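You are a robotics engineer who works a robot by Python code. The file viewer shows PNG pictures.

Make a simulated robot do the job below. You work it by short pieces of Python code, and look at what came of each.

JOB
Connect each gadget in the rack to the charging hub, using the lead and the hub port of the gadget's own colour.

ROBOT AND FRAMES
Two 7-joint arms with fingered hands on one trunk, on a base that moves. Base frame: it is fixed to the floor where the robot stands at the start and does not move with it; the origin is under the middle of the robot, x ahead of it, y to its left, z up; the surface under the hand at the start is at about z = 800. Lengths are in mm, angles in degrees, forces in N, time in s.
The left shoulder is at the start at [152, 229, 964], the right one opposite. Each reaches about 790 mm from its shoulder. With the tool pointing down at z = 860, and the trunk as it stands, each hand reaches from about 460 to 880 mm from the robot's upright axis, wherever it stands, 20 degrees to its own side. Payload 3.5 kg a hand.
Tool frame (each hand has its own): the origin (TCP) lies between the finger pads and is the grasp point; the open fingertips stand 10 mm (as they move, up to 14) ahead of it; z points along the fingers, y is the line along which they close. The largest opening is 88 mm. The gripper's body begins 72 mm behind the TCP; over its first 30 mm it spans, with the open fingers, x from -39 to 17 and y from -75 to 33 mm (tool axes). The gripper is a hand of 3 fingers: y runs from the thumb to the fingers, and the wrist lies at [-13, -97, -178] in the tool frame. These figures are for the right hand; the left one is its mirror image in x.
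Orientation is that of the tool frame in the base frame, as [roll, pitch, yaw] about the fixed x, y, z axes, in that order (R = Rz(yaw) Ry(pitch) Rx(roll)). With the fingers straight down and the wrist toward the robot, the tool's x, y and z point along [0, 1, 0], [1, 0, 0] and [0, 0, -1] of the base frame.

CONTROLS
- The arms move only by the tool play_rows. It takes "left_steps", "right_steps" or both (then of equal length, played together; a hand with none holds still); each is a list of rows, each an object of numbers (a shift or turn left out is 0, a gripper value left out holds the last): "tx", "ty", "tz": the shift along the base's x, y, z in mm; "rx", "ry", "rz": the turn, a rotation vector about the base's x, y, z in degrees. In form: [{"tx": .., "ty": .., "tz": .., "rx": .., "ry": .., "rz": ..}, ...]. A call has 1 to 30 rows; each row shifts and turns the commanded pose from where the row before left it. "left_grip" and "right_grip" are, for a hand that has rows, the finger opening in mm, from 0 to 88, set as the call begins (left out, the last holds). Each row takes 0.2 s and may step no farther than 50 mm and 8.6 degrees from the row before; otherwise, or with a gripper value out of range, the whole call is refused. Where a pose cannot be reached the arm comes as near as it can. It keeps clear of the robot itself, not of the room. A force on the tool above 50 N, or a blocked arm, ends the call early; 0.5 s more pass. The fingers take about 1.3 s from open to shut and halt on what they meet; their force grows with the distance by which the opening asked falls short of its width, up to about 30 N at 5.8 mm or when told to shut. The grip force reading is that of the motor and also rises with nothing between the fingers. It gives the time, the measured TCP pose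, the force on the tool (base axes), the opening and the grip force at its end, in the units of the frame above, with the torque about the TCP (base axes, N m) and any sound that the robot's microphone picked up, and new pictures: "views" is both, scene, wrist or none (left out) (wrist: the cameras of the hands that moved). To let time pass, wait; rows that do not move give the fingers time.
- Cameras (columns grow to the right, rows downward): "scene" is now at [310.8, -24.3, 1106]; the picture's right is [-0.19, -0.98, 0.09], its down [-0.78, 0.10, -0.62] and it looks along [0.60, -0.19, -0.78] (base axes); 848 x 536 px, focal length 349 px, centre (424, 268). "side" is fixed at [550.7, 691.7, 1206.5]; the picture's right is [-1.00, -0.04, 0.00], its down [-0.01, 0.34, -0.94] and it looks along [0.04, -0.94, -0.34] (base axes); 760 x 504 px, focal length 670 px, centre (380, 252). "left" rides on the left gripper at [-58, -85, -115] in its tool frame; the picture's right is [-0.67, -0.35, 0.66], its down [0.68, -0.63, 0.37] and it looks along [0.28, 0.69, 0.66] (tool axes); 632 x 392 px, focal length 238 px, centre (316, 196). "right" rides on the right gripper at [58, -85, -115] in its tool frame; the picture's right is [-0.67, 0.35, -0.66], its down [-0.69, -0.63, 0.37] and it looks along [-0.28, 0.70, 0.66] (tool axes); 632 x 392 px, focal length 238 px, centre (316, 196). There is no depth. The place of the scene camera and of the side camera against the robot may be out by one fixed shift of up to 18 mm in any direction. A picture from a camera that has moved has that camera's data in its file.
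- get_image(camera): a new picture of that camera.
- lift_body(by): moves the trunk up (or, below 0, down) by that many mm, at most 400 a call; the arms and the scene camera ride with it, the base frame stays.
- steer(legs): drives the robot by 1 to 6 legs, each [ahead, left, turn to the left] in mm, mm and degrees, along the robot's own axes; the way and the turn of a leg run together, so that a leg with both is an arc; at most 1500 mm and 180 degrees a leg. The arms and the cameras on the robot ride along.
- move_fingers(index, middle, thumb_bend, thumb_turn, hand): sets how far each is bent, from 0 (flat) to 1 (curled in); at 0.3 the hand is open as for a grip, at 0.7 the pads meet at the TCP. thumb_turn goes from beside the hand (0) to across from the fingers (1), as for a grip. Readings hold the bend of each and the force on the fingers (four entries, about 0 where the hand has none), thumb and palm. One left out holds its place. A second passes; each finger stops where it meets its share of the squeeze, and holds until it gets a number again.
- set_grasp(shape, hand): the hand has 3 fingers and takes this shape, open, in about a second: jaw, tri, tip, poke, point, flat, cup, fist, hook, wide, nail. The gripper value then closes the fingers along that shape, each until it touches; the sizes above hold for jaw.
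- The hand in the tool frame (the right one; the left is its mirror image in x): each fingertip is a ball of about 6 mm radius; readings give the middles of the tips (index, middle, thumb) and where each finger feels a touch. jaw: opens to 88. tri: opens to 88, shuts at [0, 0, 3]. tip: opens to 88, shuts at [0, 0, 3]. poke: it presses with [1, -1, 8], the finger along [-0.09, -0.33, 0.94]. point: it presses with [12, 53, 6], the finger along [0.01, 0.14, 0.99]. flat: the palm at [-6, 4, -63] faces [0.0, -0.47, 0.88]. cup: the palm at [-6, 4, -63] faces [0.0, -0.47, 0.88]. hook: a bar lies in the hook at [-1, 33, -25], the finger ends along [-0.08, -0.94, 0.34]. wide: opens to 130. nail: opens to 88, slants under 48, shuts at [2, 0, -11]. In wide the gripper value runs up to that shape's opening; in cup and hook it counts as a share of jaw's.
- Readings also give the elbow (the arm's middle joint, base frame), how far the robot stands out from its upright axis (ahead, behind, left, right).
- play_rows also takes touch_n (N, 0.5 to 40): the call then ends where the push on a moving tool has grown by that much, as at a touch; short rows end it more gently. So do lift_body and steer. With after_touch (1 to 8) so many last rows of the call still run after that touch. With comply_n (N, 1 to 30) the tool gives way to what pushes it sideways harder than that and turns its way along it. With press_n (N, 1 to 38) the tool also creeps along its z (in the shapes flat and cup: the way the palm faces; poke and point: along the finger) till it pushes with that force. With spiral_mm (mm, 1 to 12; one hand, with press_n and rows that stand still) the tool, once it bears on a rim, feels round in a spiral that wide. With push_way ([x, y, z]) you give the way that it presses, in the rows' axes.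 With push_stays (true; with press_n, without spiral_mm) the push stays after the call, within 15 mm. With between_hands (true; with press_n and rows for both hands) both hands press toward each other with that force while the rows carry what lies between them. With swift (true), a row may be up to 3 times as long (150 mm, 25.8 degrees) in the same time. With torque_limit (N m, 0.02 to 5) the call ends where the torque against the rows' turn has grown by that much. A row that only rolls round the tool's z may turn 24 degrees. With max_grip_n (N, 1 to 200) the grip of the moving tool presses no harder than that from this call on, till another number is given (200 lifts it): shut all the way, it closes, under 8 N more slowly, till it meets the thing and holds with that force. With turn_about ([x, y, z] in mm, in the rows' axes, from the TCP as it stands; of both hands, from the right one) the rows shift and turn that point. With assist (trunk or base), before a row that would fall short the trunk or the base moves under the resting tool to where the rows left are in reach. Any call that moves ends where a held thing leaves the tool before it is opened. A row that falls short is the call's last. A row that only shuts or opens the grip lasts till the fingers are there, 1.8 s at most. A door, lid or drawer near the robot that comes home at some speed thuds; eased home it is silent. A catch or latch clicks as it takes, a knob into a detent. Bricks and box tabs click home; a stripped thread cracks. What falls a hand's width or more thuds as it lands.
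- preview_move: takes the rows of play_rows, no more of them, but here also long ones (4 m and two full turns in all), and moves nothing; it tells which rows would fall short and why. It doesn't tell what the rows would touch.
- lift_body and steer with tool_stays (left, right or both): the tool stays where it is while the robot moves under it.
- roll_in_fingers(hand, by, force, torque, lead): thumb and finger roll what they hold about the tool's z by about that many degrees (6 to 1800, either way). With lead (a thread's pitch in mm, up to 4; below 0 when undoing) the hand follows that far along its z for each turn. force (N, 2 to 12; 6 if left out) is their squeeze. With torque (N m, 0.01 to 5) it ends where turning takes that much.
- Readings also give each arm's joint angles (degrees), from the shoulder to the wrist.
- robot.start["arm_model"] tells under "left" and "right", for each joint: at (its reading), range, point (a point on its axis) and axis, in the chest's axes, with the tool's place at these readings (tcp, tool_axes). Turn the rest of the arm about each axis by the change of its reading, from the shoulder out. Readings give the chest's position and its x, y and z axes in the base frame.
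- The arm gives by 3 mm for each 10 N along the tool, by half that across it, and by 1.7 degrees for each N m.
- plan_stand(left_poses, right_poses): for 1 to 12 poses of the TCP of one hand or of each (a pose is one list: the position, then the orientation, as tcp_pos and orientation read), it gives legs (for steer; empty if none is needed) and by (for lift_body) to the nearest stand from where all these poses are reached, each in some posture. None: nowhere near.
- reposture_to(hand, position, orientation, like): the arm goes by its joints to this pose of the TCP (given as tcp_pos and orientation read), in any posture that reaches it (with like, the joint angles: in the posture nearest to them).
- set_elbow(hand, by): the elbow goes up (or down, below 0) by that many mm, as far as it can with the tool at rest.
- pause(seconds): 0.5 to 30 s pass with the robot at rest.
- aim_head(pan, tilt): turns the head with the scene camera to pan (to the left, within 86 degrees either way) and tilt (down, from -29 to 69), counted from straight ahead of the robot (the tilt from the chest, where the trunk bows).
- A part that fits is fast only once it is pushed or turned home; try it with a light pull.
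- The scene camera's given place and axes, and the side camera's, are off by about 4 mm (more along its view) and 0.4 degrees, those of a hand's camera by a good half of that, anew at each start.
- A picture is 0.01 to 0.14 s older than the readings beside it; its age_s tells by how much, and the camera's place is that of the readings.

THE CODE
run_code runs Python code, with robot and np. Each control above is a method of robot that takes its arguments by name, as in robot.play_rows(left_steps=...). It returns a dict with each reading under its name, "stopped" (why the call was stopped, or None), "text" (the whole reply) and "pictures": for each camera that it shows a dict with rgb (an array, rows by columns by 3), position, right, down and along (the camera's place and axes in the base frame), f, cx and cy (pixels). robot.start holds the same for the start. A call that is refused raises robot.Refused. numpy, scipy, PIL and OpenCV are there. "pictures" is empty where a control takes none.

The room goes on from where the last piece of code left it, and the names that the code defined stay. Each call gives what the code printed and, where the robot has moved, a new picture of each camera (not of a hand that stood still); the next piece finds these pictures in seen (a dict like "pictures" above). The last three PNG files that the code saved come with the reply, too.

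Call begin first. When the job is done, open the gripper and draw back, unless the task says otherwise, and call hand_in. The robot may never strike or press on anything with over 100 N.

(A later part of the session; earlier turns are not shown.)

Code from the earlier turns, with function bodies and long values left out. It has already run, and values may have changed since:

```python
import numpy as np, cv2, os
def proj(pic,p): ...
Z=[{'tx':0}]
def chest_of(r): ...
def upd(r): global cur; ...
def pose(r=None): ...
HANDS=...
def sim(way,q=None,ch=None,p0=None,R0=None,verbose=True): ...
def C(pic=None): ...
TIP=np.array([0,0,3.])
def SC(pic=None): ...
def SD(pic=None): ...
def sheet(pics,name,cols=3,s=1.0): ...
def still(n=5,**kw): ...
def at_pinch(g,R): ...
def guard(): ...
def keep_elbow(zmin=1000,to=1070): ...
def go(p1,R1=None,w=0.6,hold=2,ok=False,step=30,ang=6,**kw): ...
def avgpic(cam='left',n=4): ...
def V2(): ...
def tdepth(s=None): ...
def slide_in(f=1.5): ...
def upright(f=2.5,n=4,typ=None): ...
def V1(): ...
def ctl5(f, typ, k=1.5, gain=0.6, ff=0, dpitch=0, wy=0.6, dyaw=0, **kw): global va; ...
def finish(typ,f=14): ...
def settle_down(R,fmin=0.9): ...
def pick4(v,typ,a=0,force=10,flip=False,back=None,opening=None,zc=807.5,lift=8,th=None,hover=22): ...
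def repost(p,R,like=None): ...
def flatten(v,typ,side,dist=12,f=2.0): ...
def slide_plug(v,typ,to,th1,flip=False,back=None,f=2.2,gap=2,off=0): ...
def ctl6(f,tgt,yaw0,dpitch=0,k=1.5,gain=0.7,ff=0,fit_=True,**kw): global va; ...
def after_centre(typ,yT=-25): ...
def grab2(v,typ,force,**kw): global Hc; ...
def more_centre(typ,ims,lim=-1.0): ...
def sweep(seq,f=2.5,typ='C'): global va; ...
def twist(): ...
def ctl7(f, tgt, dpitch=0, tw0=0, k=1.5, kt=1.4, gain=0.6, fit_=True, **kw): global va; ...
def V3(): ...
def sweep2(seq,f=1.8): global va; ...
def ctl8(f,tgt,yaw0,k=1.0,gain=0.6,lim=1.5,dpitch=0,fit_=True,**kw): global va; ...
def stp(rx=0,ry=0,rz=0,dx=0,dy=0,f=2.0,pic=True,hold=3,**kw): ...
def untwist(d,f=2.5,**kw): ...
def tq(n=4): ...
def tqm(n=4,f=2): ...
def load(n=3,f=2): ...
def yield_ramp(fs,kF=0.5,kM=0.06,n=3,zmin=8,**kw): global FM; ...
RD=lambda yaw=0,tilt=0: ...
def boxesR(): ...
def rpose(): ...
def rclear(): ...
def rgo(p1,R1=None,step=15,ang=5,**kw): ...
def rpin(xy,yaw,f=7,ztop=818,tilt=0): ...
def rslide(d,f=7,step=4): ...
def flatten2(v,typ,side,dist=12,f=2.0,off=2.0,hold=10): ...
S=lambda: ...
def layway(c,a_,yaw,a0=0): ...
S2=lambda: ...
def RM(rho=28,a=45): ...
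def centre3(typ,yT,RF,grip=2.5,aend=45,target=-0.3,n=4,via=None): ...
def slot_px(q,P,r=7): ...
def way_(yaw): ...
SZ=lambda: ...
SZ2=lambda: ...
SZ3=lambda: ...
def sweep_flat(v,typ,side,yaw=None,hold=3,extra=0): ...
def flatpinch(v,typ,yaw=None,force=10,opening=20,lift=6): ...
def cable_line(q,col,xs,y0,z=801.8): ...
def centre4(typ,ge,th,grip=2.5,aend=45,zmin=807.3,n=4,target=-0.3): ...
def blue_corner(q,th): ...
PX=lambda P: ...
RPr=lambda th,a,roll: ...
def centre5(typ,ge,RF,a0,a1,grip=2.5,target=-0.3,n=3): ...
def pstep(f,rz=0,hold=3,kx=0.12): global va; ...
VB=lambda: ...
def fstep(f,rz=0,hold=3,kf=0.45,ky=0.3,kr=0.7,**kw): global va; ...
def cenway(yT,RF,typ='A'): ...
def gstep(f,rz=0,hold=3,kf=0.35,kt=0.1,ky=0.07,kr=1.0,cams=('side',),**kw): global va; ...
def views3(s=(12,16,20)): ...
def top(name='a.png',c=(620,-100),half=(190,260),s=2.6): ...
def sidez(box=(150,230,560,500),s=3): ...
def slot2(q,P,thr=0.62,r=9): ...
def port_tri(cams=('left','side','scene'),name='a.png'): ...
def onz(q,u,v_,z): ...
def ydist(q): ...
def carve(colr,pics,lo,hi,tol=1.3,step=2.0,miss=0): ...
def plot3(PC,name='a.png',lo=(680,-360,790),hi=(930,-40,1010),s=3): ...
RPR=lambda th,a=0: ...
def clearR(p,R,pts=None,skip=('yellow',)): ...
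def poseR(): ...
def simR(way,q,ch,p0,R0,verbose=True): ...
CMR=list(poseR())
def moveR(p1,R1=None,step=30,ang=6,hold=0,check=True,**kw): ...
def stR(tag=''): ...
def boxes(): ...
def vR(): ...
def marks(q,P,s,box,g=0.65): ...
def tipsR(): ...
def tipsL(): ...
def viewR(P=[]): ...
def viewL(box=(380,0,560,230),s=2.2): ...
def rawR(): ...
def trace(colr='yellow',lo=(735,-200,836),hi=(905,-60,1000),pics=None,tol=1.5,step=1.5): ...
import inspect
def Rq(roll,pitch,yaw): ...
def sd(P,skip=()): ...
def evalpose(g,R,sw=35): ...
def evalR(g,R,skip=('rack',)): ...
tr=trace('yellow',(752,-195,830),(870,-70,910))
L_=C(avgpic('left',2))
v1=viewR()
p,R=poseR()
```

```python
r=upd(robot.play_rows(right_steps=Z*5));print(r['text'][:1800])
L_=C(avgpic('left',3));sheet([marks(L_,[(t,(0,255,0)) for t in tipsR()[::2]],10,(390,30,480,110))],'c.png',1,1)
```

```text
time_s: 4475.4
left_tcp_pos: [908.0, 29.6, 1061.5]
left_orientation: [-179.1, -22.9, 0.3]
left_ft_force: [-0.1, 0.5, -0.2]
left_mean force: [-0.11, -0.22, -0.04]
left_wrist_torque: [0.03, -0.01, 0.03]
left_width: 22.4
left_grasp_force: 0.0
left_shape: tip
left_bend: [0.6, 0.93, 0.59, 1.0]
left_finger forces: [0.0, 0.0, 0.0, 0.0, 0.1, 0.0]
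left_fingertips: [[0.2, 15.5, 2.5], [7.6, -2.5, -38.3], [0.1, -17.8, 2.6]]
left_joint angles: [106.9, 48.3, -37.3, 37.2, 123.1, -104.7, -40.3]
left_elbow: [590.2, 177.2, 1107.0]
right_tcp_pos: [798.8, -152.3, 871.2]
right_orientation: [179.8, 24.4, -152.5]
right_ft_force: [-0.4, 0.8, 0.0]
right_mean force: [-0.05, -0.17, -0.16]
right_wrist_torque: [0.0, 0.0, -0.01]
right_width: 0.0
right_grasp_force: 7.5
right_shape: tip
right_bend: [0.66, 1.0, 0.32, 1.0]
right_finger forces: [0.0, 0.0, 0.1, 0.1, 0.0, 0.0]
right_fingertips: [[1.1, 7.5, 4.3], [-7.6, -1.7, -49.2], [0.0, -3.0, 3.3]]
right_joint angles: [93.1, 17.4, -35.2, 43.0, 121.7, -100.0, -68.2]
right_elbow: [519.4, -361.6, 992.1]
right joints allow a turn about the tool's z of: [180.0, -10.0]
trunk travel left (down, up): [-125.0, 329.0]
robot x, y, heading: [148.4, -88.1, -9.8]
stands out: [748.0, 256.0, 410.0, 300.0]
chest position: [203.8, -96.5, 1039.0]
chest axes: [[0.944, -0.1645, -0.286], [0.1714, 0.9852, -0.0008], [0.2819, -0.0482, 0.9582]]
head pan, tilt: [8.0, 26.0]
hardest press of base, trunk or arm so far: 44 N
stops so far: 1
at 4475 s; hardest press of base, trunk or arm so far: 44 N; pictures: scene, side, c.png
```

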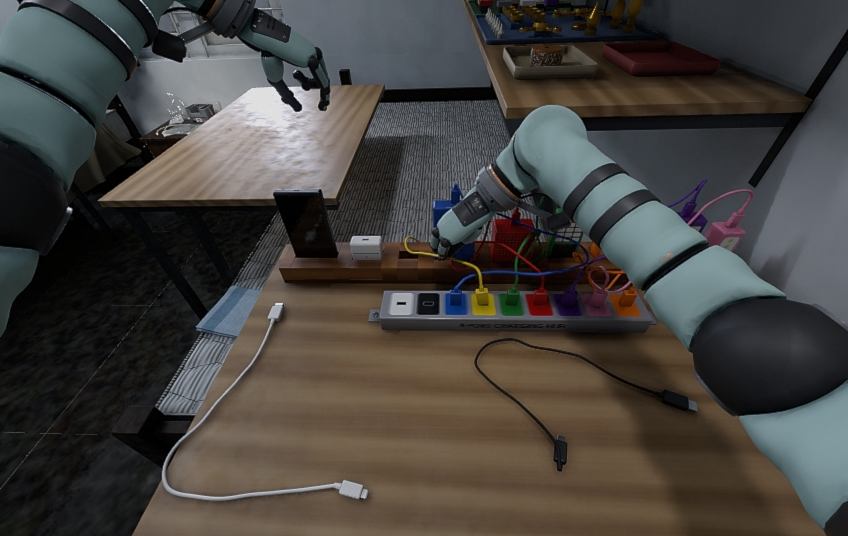

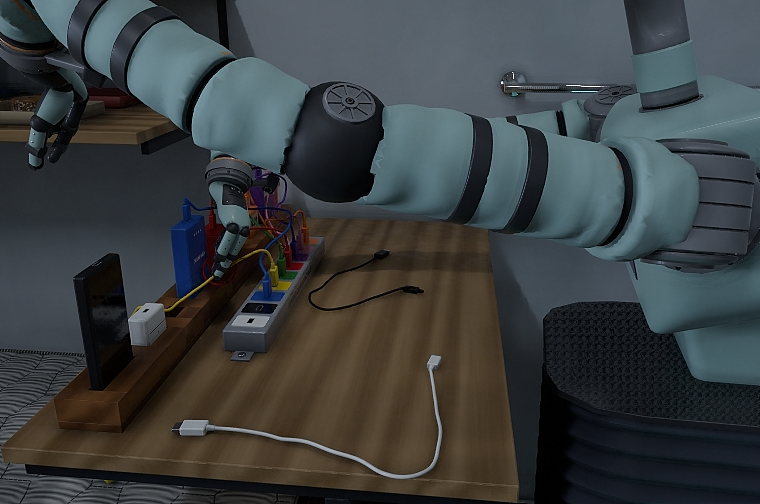

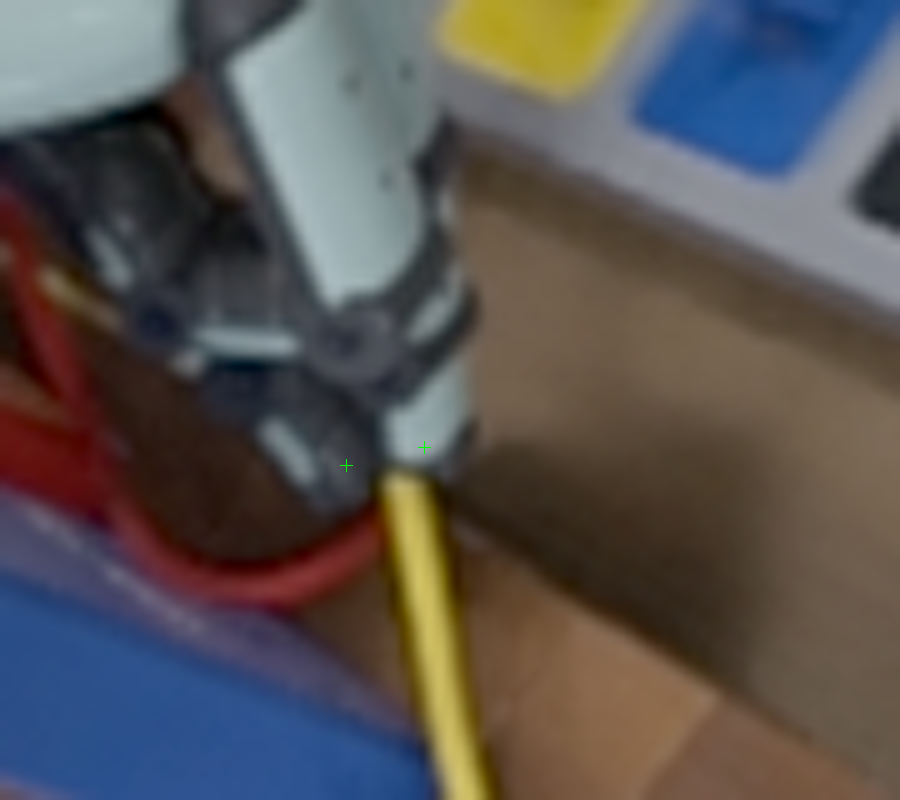

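```python
r=moveR(CMR[0]+np.array([-6,2,11.]),None,step=4,hold=3,touch_n=2);stR();print(cur['right_fingertips'],cur['right_finger forces'])
sheet(viewR(),'b.png',3,1)
```

```text
R [791.7, -150.6, 882.4] dev [0.2 0.8 0.9] q [  93   18  -35   47  122 -101  -65] elb [ 517. -367.  990.] (19.1, 'blue', 'h11') F [0.06, 0.38, -0.16] w 0.0 []
[[1.1, 7.5, 4.3], [-7.6, -1.7, -49.2], [0.0, -3.0, 3.3]] [0.1, 0.0, 0.0, 0.0, 0.0, 0.0]
at 4477 s; hardest press of base, trunk or arm so far: 44 N; pictures: scene, right, side, b.png
```

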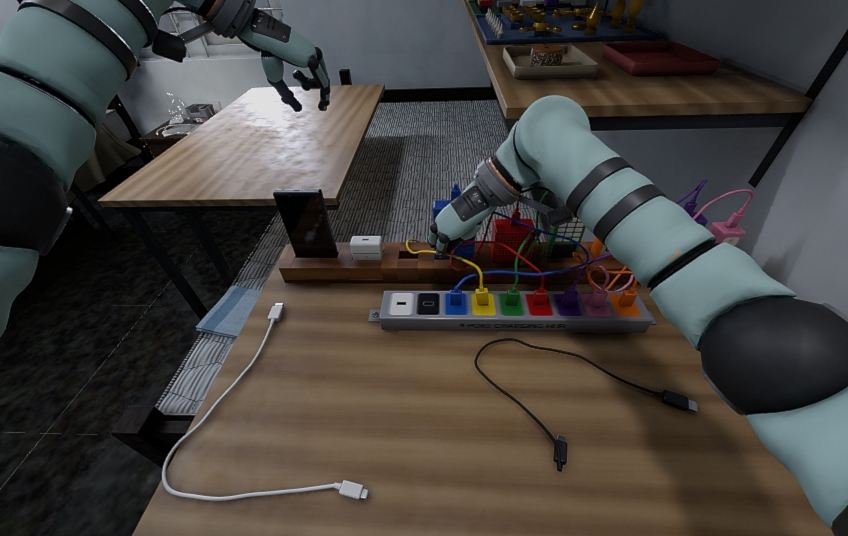

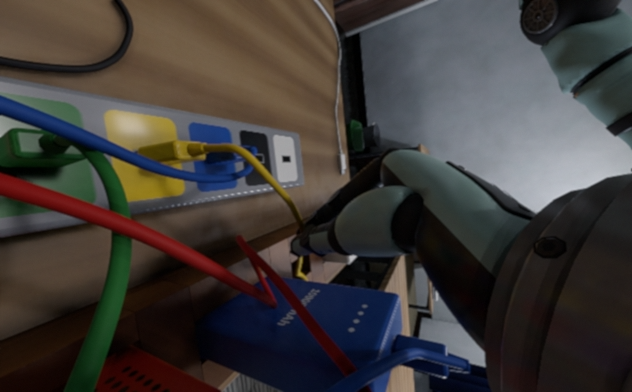

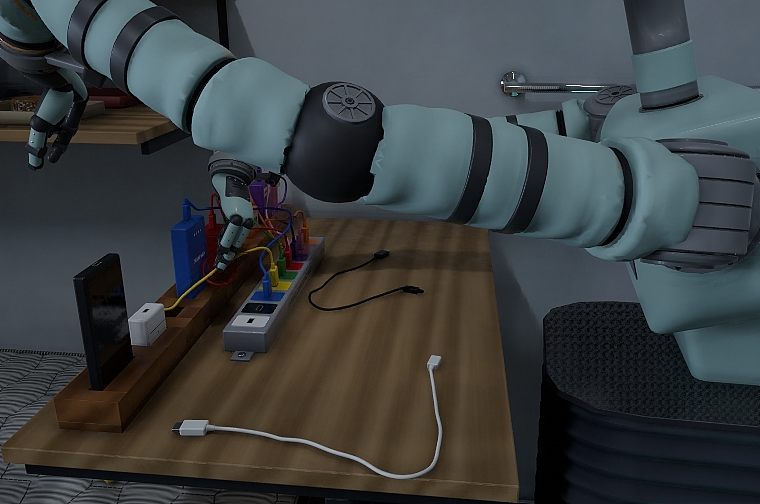

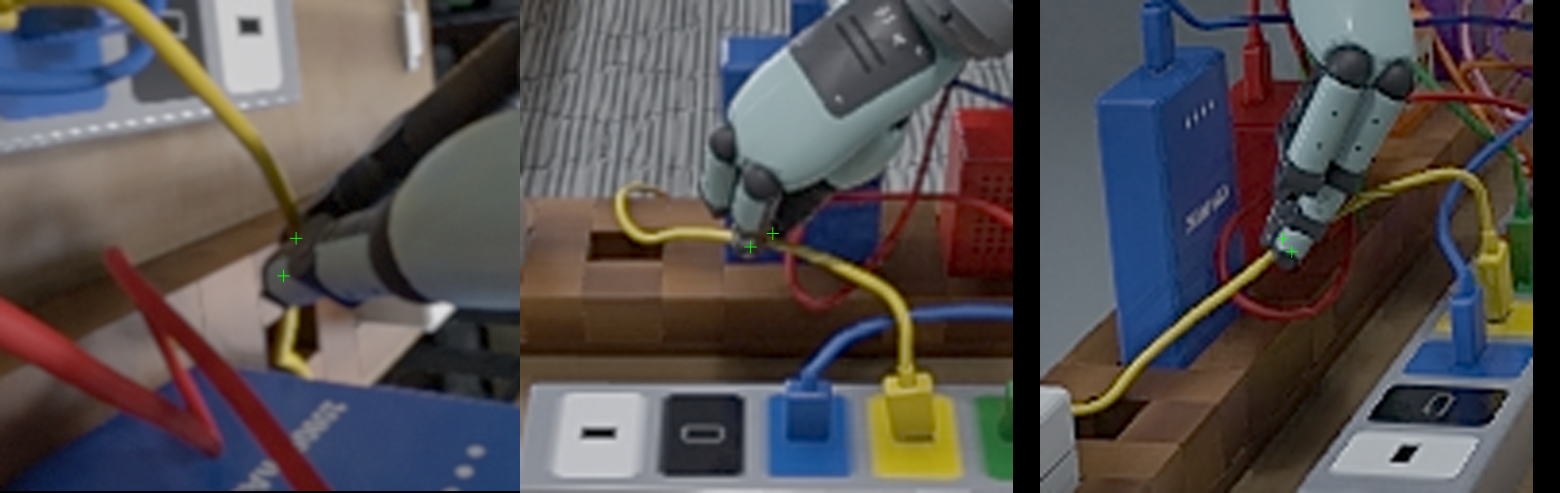

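```python
def bigv(name='b.png'):
    L_=C(avgpic('left',2));s_=SC(avgpic('scene',2));d_=SD(avgpic('side',2))
    sheet([cv2.resize(L_['rgb'][0:260,300:632],None,fx=2.3,fy=2.3,interpolation=cv2.INTER_CUBIC),cv2.resize(s_['rgb'][150:340,330:570],None,fx=3.15,fy=3.15,interpolation=cv2.INTER_CUBIC),cv2.resize(d_['rgb'][170:370,70:325],None,fx=3,fy=3,interpolation=cv2.INTER_CUBIC),cv2.resize(d_['rgb'][400:504,30:200],None,fx=4,fy=4,interpolation=cv2.INTER_CUBIC)],name,2,1)
R2=RPR(208,-25)
print(simR([(np.array(g)-R2@TIP,R2) for g in [(765,-135,892),(735,-122,900),(705,-125,905)]],cur['right_joint angles'],chest_of(cur),*poseR()))
for g in [(765,-135,892),(740,-124,899)]:
    r=moveR(np.array(g)-R2@TIP,R2,step=5,hold=4,touch_n=2.0);stR()
    if r['stopped']: break
bigv()
```

```text
[ 764. -136.  895.] q [ 90.  21. -36.  59. 122. -99. -58.] err 0.0 elb [ 513. -386.  978.] (33.5, 'blue', 'h11')
   [ 734. -123.  903.] q [ 87.  24. -38.  71. 121. -98. -50.] err 0.0 elb [ 508. -400.  969.] (63.4, 'blue', 'h11')
   [ 704. -126.  908.] q [ 85.  27. -38.  81. 121. -97. -44.] err 0.0 elb [ 501. -422.  961.] (72.3, 'hub', 'h12')
(array([ 84.76,  27.35, -38.04,  81.39, 121.11, -96.61, -44.23]), np.float64(0.012473363678836029), (33.5, 'blue', 'h11'), np.float64(41.76001326174392))
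 R [764.8, -134.6, 894.7] dev [ 0.9  1.  -0. ] q [ 90  21 -36  60 122 -99 -56] elb [ 511. -391.  978.] (47.1, 'blue', 'h11') F [0.43, -0.17, -0.33] w 0.0 []
 R [739.2, -123.4, 903.4] dev [0.3 1.2 1.7] q [ 88  23 -37  70 121 -98 -50] elb [ 510. -398.  972.] (70.4, 'hub', 'h12') F [0.78, -0.16, -0.57] w 0.0 []
at 4482 s; hardest press of base, trunk or arm so far: 44 N; pictures: scene, right, side, b.png
```

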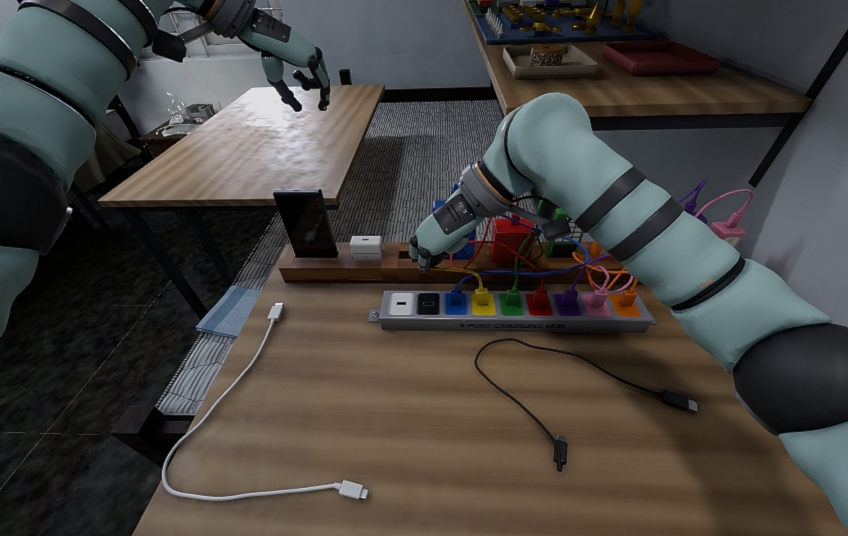

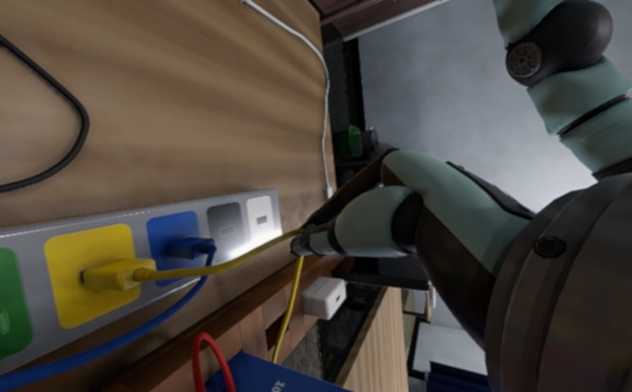

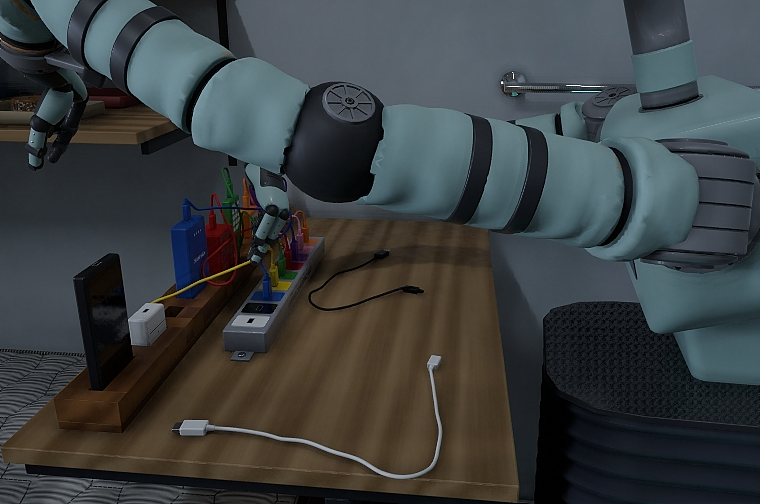

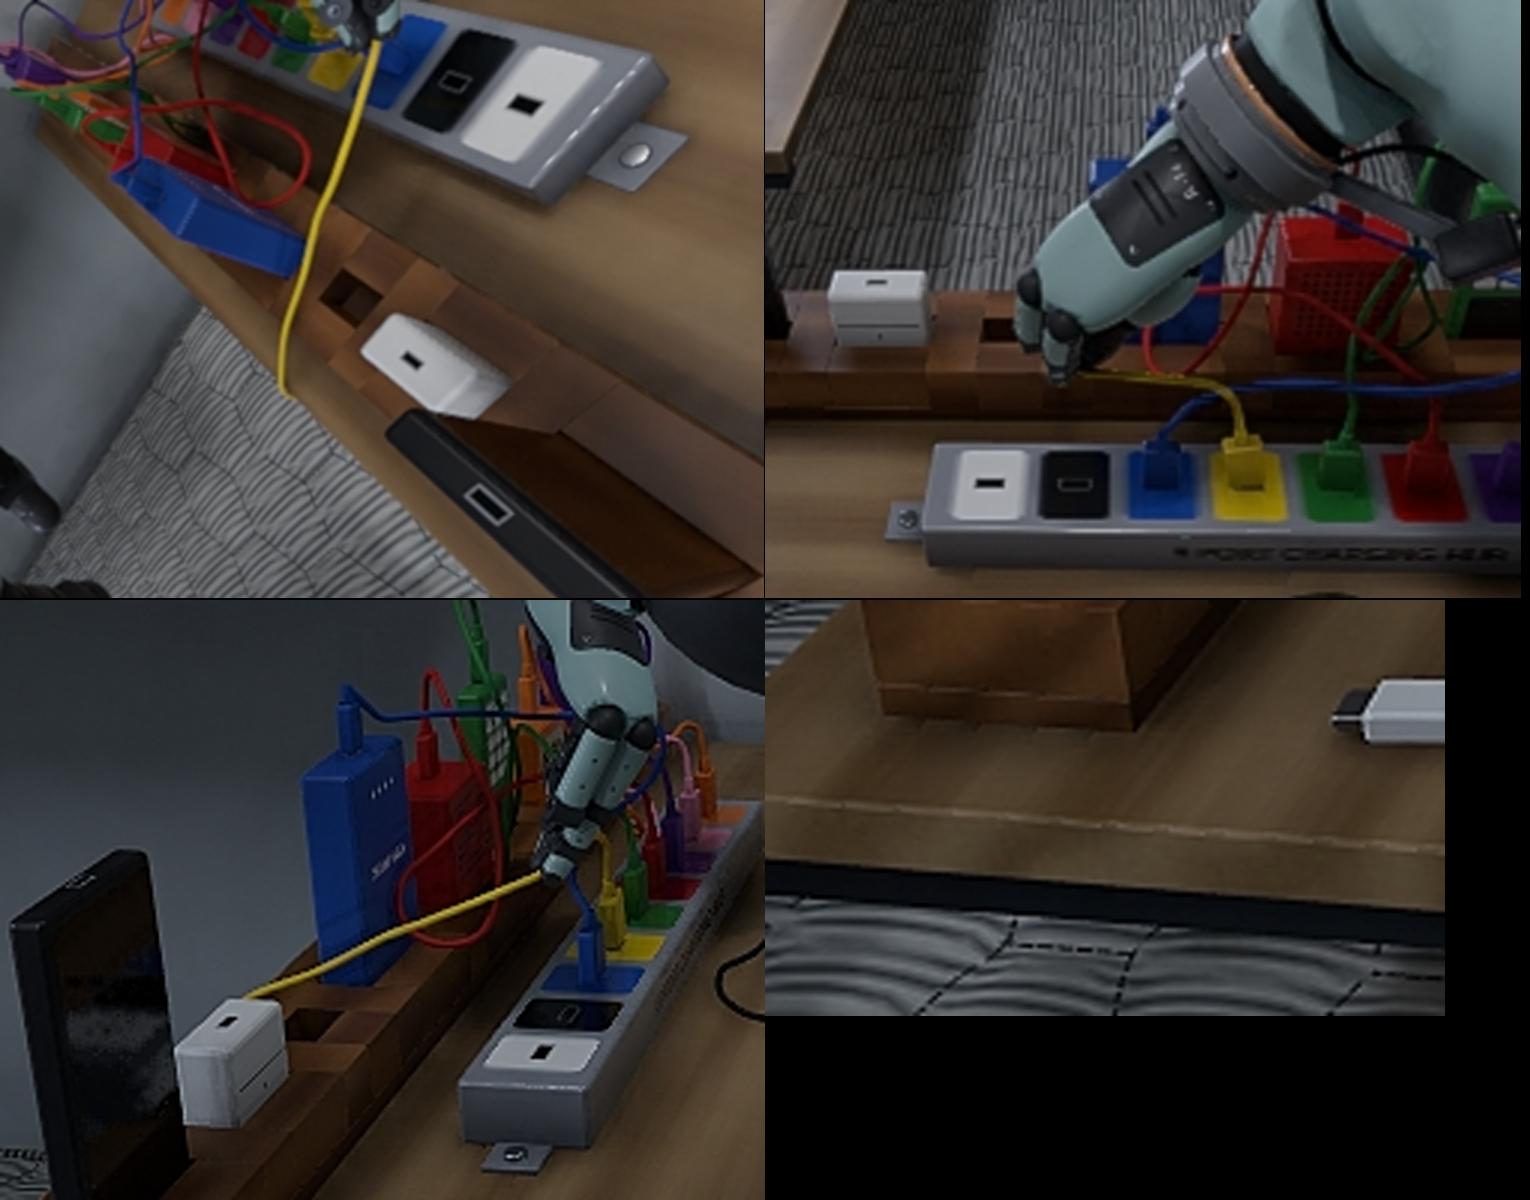

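```python
for g in [(715,-130,903),(693,-137,905)]:
    r=moveR(np.array(g)-R2@TIP,R2,step=5,hold=4,touch_n=2.0);stR()
    if r['stopped']: break
RL=Rq(0,25,0)
def handdist(pL,RL_,pR,RR_):
    A=np.array([pL+RL_@np.array(c,float) for c,_ in HANDS]);B=np.array([pR+RR_@(np.array(c,float)*[-1,1,1]) for c,_ in HANDS]);r_=np.array([x for _,x in HANDS])
    D=np.linalg.norm(A[:,None]-B[None],axis=2)-r_[:,None]-r_[None];i=np.unravel_index(D.argmin(),D.shape);return round(D.min()),i
way=[at_pinch(g,RL) for g in [(830,-30,1040),(795,-100,980),(795,-122,900),(800,-126,852),(800,-90,852),(838,-90,850)]]
sim(way)
for w_ in way: print(handdist(*w_,*poseR()),evalpose(w_[0]+w_[1]@TIP,RL))
bigv()
```

```text
R [715.0, -129.3, 907.5] dev [1.1 1.3 1.8] q [ 86  27 -38  79 122 -97 -45] elb [ 499. -421.  966.] (74.9, 'hub', 'h12') F [1.16, 0.09, -0.22] w 0.0 []
 R [690.7, -137.5, 909.2] dev [-1.2  0.1  1.5] q [ 84  30 -38  87 122 -97 -41] elb [ 490. -441.  961.] (81.7, 'hub', 'h11') F [1.49, -0.14, -0.63] w 0.0 []
   [ 828.98  -29.92 1042.82] q [  97.   54.  -37.   69.  127. -101.  -22.] err 0.1 elb [ 589.  219. 1069.] (96.0, 'black', 'h11')
   [793.98 -99.92 982.82] q [ 91.  49. -40.  82. 115. -90. -15.] err 0.1 elb [ 594.  206. 1032.] (62.1, 'blue', 'h12')
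   [ 793.98 -121.92  902.82] q [ 83.  45. -42.  84. 105. -82. -18.] err 0.1 elb [591. 198. 985.] (27.5, 'blue', 'h9')
   [ 798.98 -125.92  854.82] q [ 79.  42. -43.  82. 100. -77. -22.] err 0.1 elb [585. 194. 958.] (22.3, 'blue', 'h9')
   [798.98 -89.92 854.82] q [ 76.  47. -40.  85. 103. -78. -25.] err 0.1 elb [577. 222. 957.] (22.3, 'blue', 'h9')
   [836.98 -89.92 852.82] q [ 79.  43. -40.  72. 105. -79. -33.] err 0.1 elb [586. 196. 962.] (-1.8, 'blue', 'h8')
(151, (np.int64(8), np.int64(2))) (216, 97, 'black', np.int64(11), 74, array([ 539.,  216., 1211.]))
(70, (np.int64(8), np.int64(2))) (171, 62, 'blue', np.int64(12), 111, array([ 552.,  202., 1199.]))
(58, (np.int64(5), np.int64(6))) (110, 28, 'blue', np.int64(9), 117, array([ 575.,  187., 1162.]))
(55, (np.int64(3), np.int64(8))) (77, 22, 'blue', np.int64(9), 111, array([ 587.,  179., 1135.]))
(69, (np.int64(5), np.int64(10))) (66, 30, 'blue', np.int64(12), 121, array([ 579.,  206., 1138.]))
(103, (np.int64(5), np.int64(11))) (38, -2, 'blue', np.int64(8), 84, array([ 589.,  185., 1122.]))
at 4487 s; hardest press of base, trunk or arm so far: 44 N; pictures: scene, right, side, b.png
```

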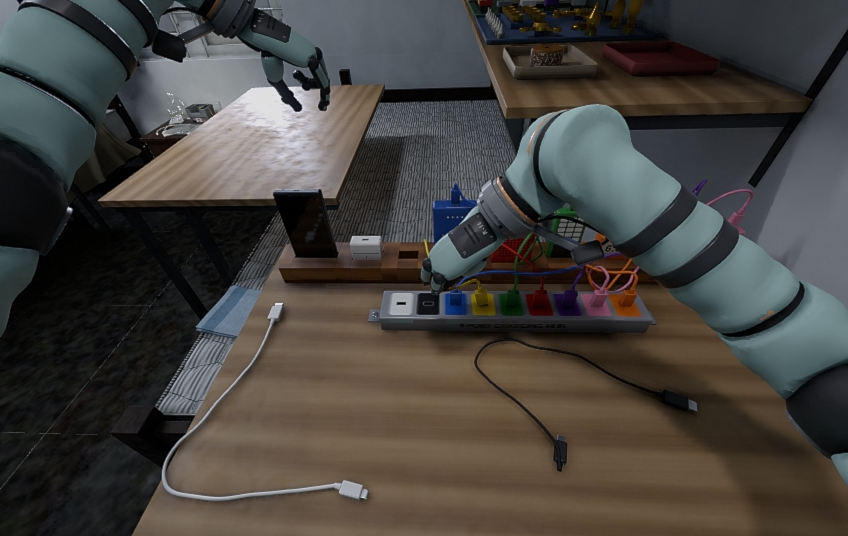

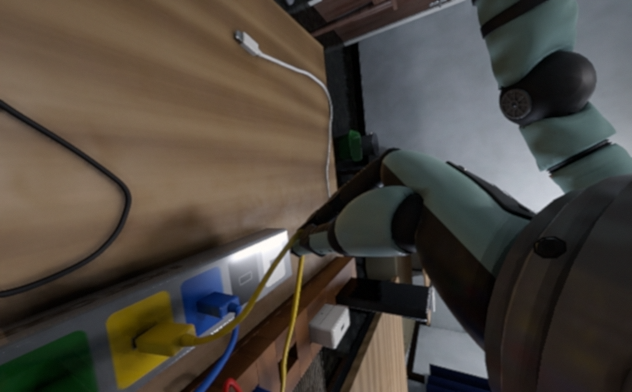

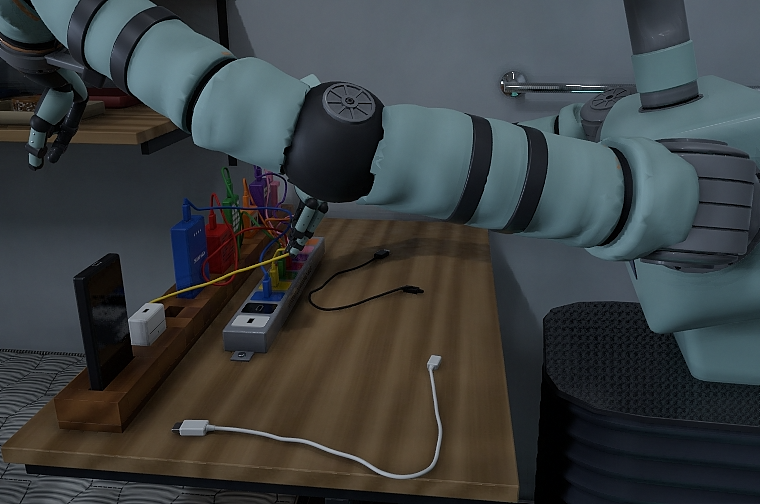

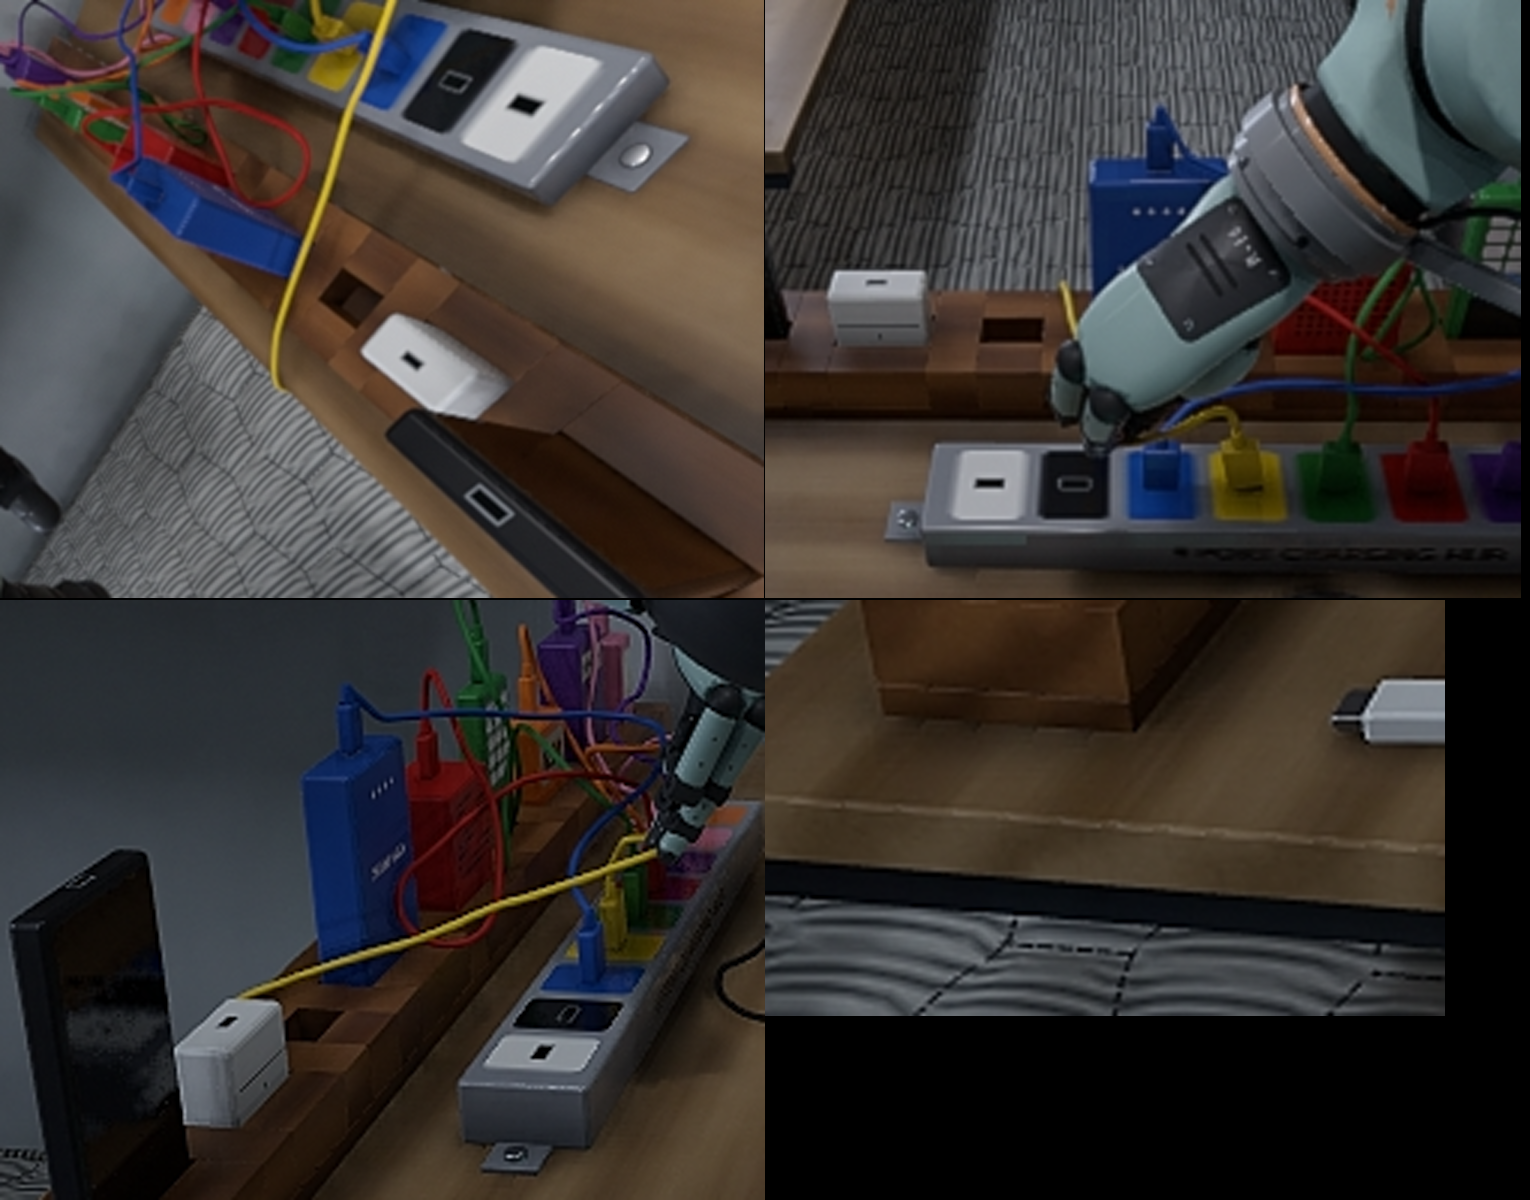

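```python
tr=trace('yellow',(750,-160,800),(890,-80,900)); print(tr.round(1))
go(*at_pinch((830,-30,1040),RL),touch_n=4);go(*at_pinch((790,-100,975),RL),touch_n=4);go(*at_pinch((790,-125,905),RL),touch_n=3,step=15)
print(cur['left_tcp_pos'],cur['left_elbow'],guard());stR()
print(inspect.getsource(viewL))
sheet(viewL(),'a.png',3,1)
```

```text
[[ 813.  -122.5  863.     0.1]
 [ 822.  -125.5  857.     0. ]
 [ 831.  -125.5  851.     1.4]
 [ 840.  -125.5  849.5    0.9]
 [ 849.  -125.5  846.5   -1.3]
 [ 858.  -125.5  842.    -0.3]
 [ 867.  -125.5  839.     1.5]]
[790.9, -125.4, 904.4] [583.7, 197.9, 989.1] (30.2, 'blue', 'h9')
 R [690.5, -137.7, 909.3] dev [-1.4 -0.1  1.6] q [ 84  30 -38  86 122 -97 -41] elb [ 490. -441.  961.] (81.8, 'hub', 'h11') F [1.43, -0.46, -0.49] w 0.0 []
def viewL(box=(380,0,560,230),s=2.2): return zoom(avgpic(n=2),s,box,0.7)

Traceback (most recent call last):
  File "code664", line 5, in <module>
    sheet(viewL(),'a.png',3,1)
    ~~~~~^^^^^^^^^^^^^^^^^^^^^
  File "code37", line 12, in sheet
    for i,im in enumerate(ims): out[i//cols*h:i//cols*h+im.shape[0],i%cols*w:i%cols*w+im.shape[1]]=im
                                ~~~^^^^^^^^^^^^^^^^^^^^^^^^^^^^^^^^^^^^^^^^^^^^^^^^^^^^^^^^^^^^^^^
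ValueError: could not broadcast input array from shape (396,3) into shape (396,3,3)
at 4501 s; hardest press of base, trunk or arm so far: 44 N; pictures: scene, left, side
```

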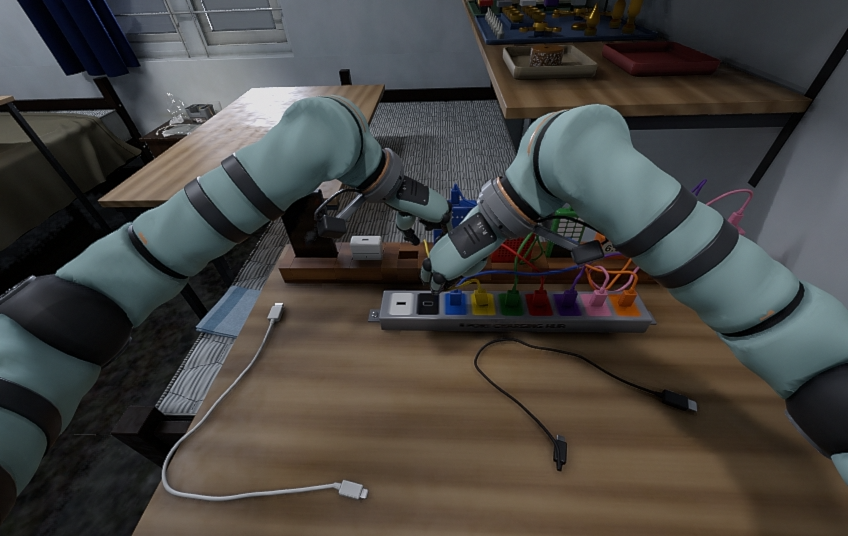

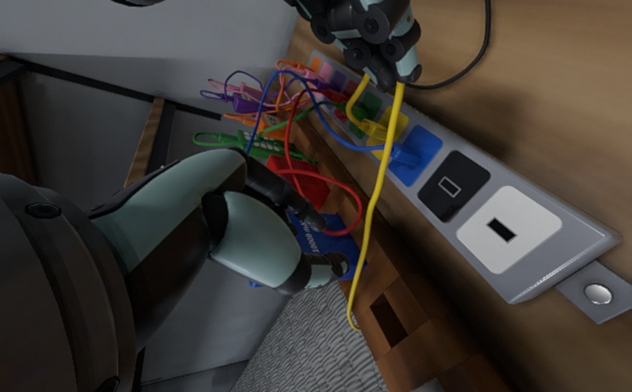

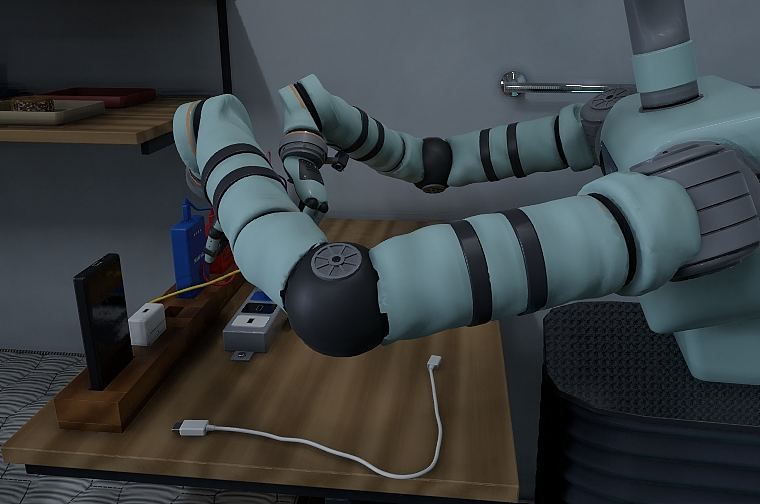

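```python
keep_elbow(1040,1090)
def vL3(P=[],box=(250,130,470,350)):
    P=P+[(t,(0,255,0)) for t in tipsL()[::2]];c=pose()[0];out=[marks(C(avgpic('left',2)),P,2.35,box)]
    for q in (SC(avgpic('scene',2)),SD(avgpic('side',2))):
        u,v_=proj(q,c).astype(int);out.append(marks(q,P,4,(max(u-64,0),max(v_-60,0),max(u-64,0)+128,max(v_-60,0)+128)))
    return out
print(np.round(tipsL()))
go(*at_pinch((794,-126,878),RL),touch_n=2,step=8);v1=vL3()
sheet(v1,'a.png',3,1);print(np.round(tipsL()),guard())
```

```text
elbow 989.1 -> 1091.1 
[[ 790. -141.  902.]
 [ 785. -123.  943.]
 [ 793. -108.  902.]]
[[ 793. -141.  878.]
 [ 787. -122.  919.]
 [ 795. -107.  878.]] (28.1, 'blue', 'h9')
at 4503 s; hardest press of base, trunk or arm so far: 44 N; pictures: scene, left, side, a.png
```

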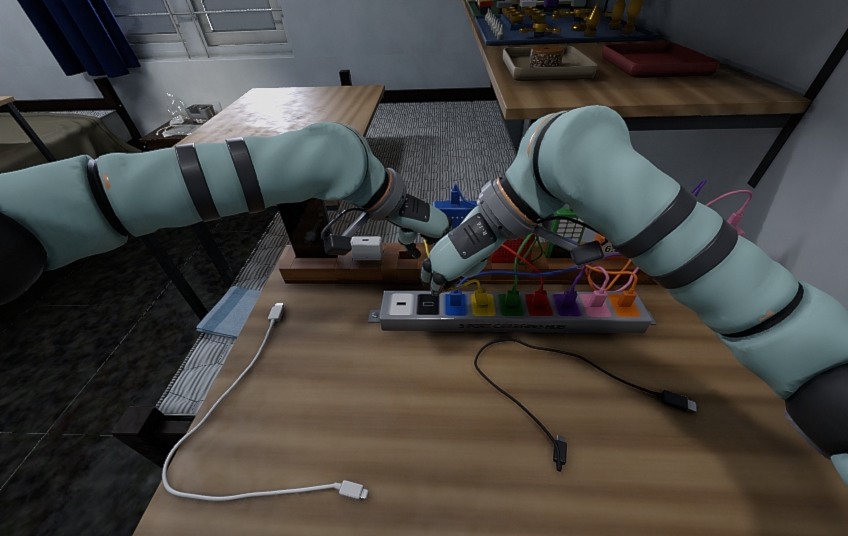

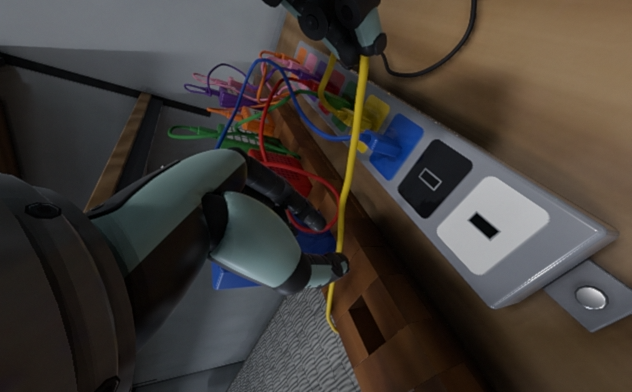

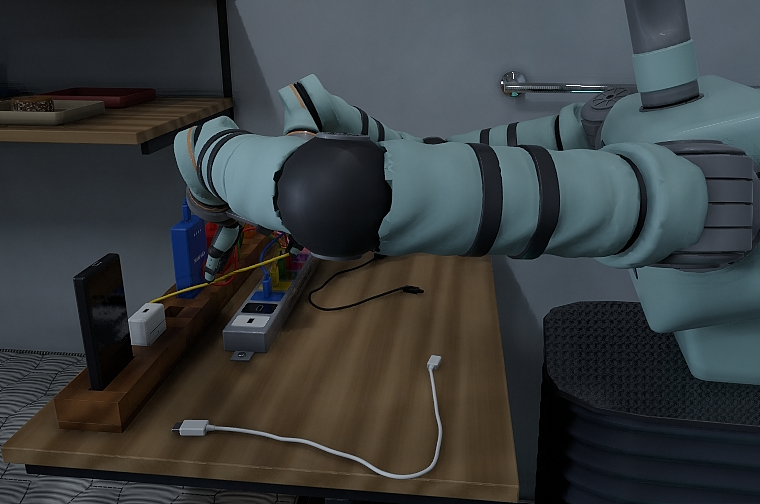

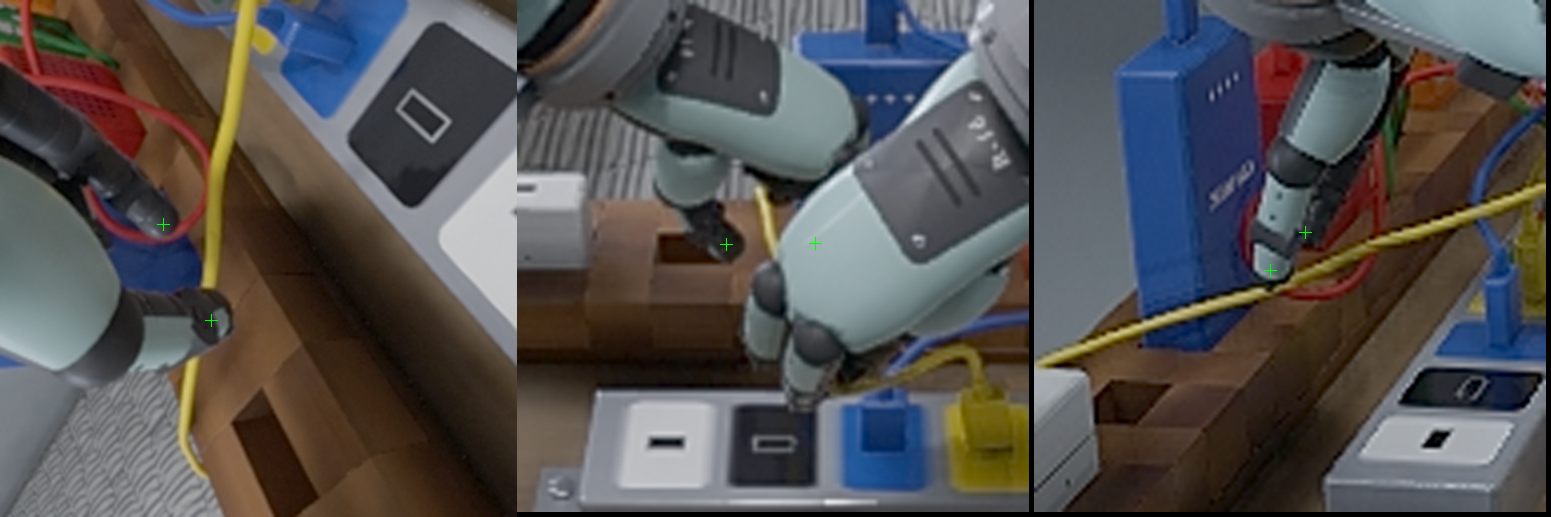

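```python
go(*at_pinch((798,-126,853),RL),touch_n=2,step=6);v1=vL3()
still(5,left_grip=6);v2=vL3();print(np.round(tipsL()),cur['left_width'],cur['left_mean force']);stR()
sheet(v1+v2,'a.png',3,1)
```

```text
[[ 796. -135.  852.]
 [ 791. -123.  895.]
 [ 798. -116.  853.]] 4.3 [0.09, -0.03, -0.05]
 R [690.5, -137.7, 909.3] dev [-1.4 -0.1  1.6] q [ 84  30 -38  86 122 -97 -41] elb [ 490. -441.  961.] (81.8, 'hub', 'h11') F [1.16, 0.14, -0.25] w 0.0 []
at 4507 s; hardest press of base, trunk or arm so far: 44 N; pictures: scene, left, side, a.png
```

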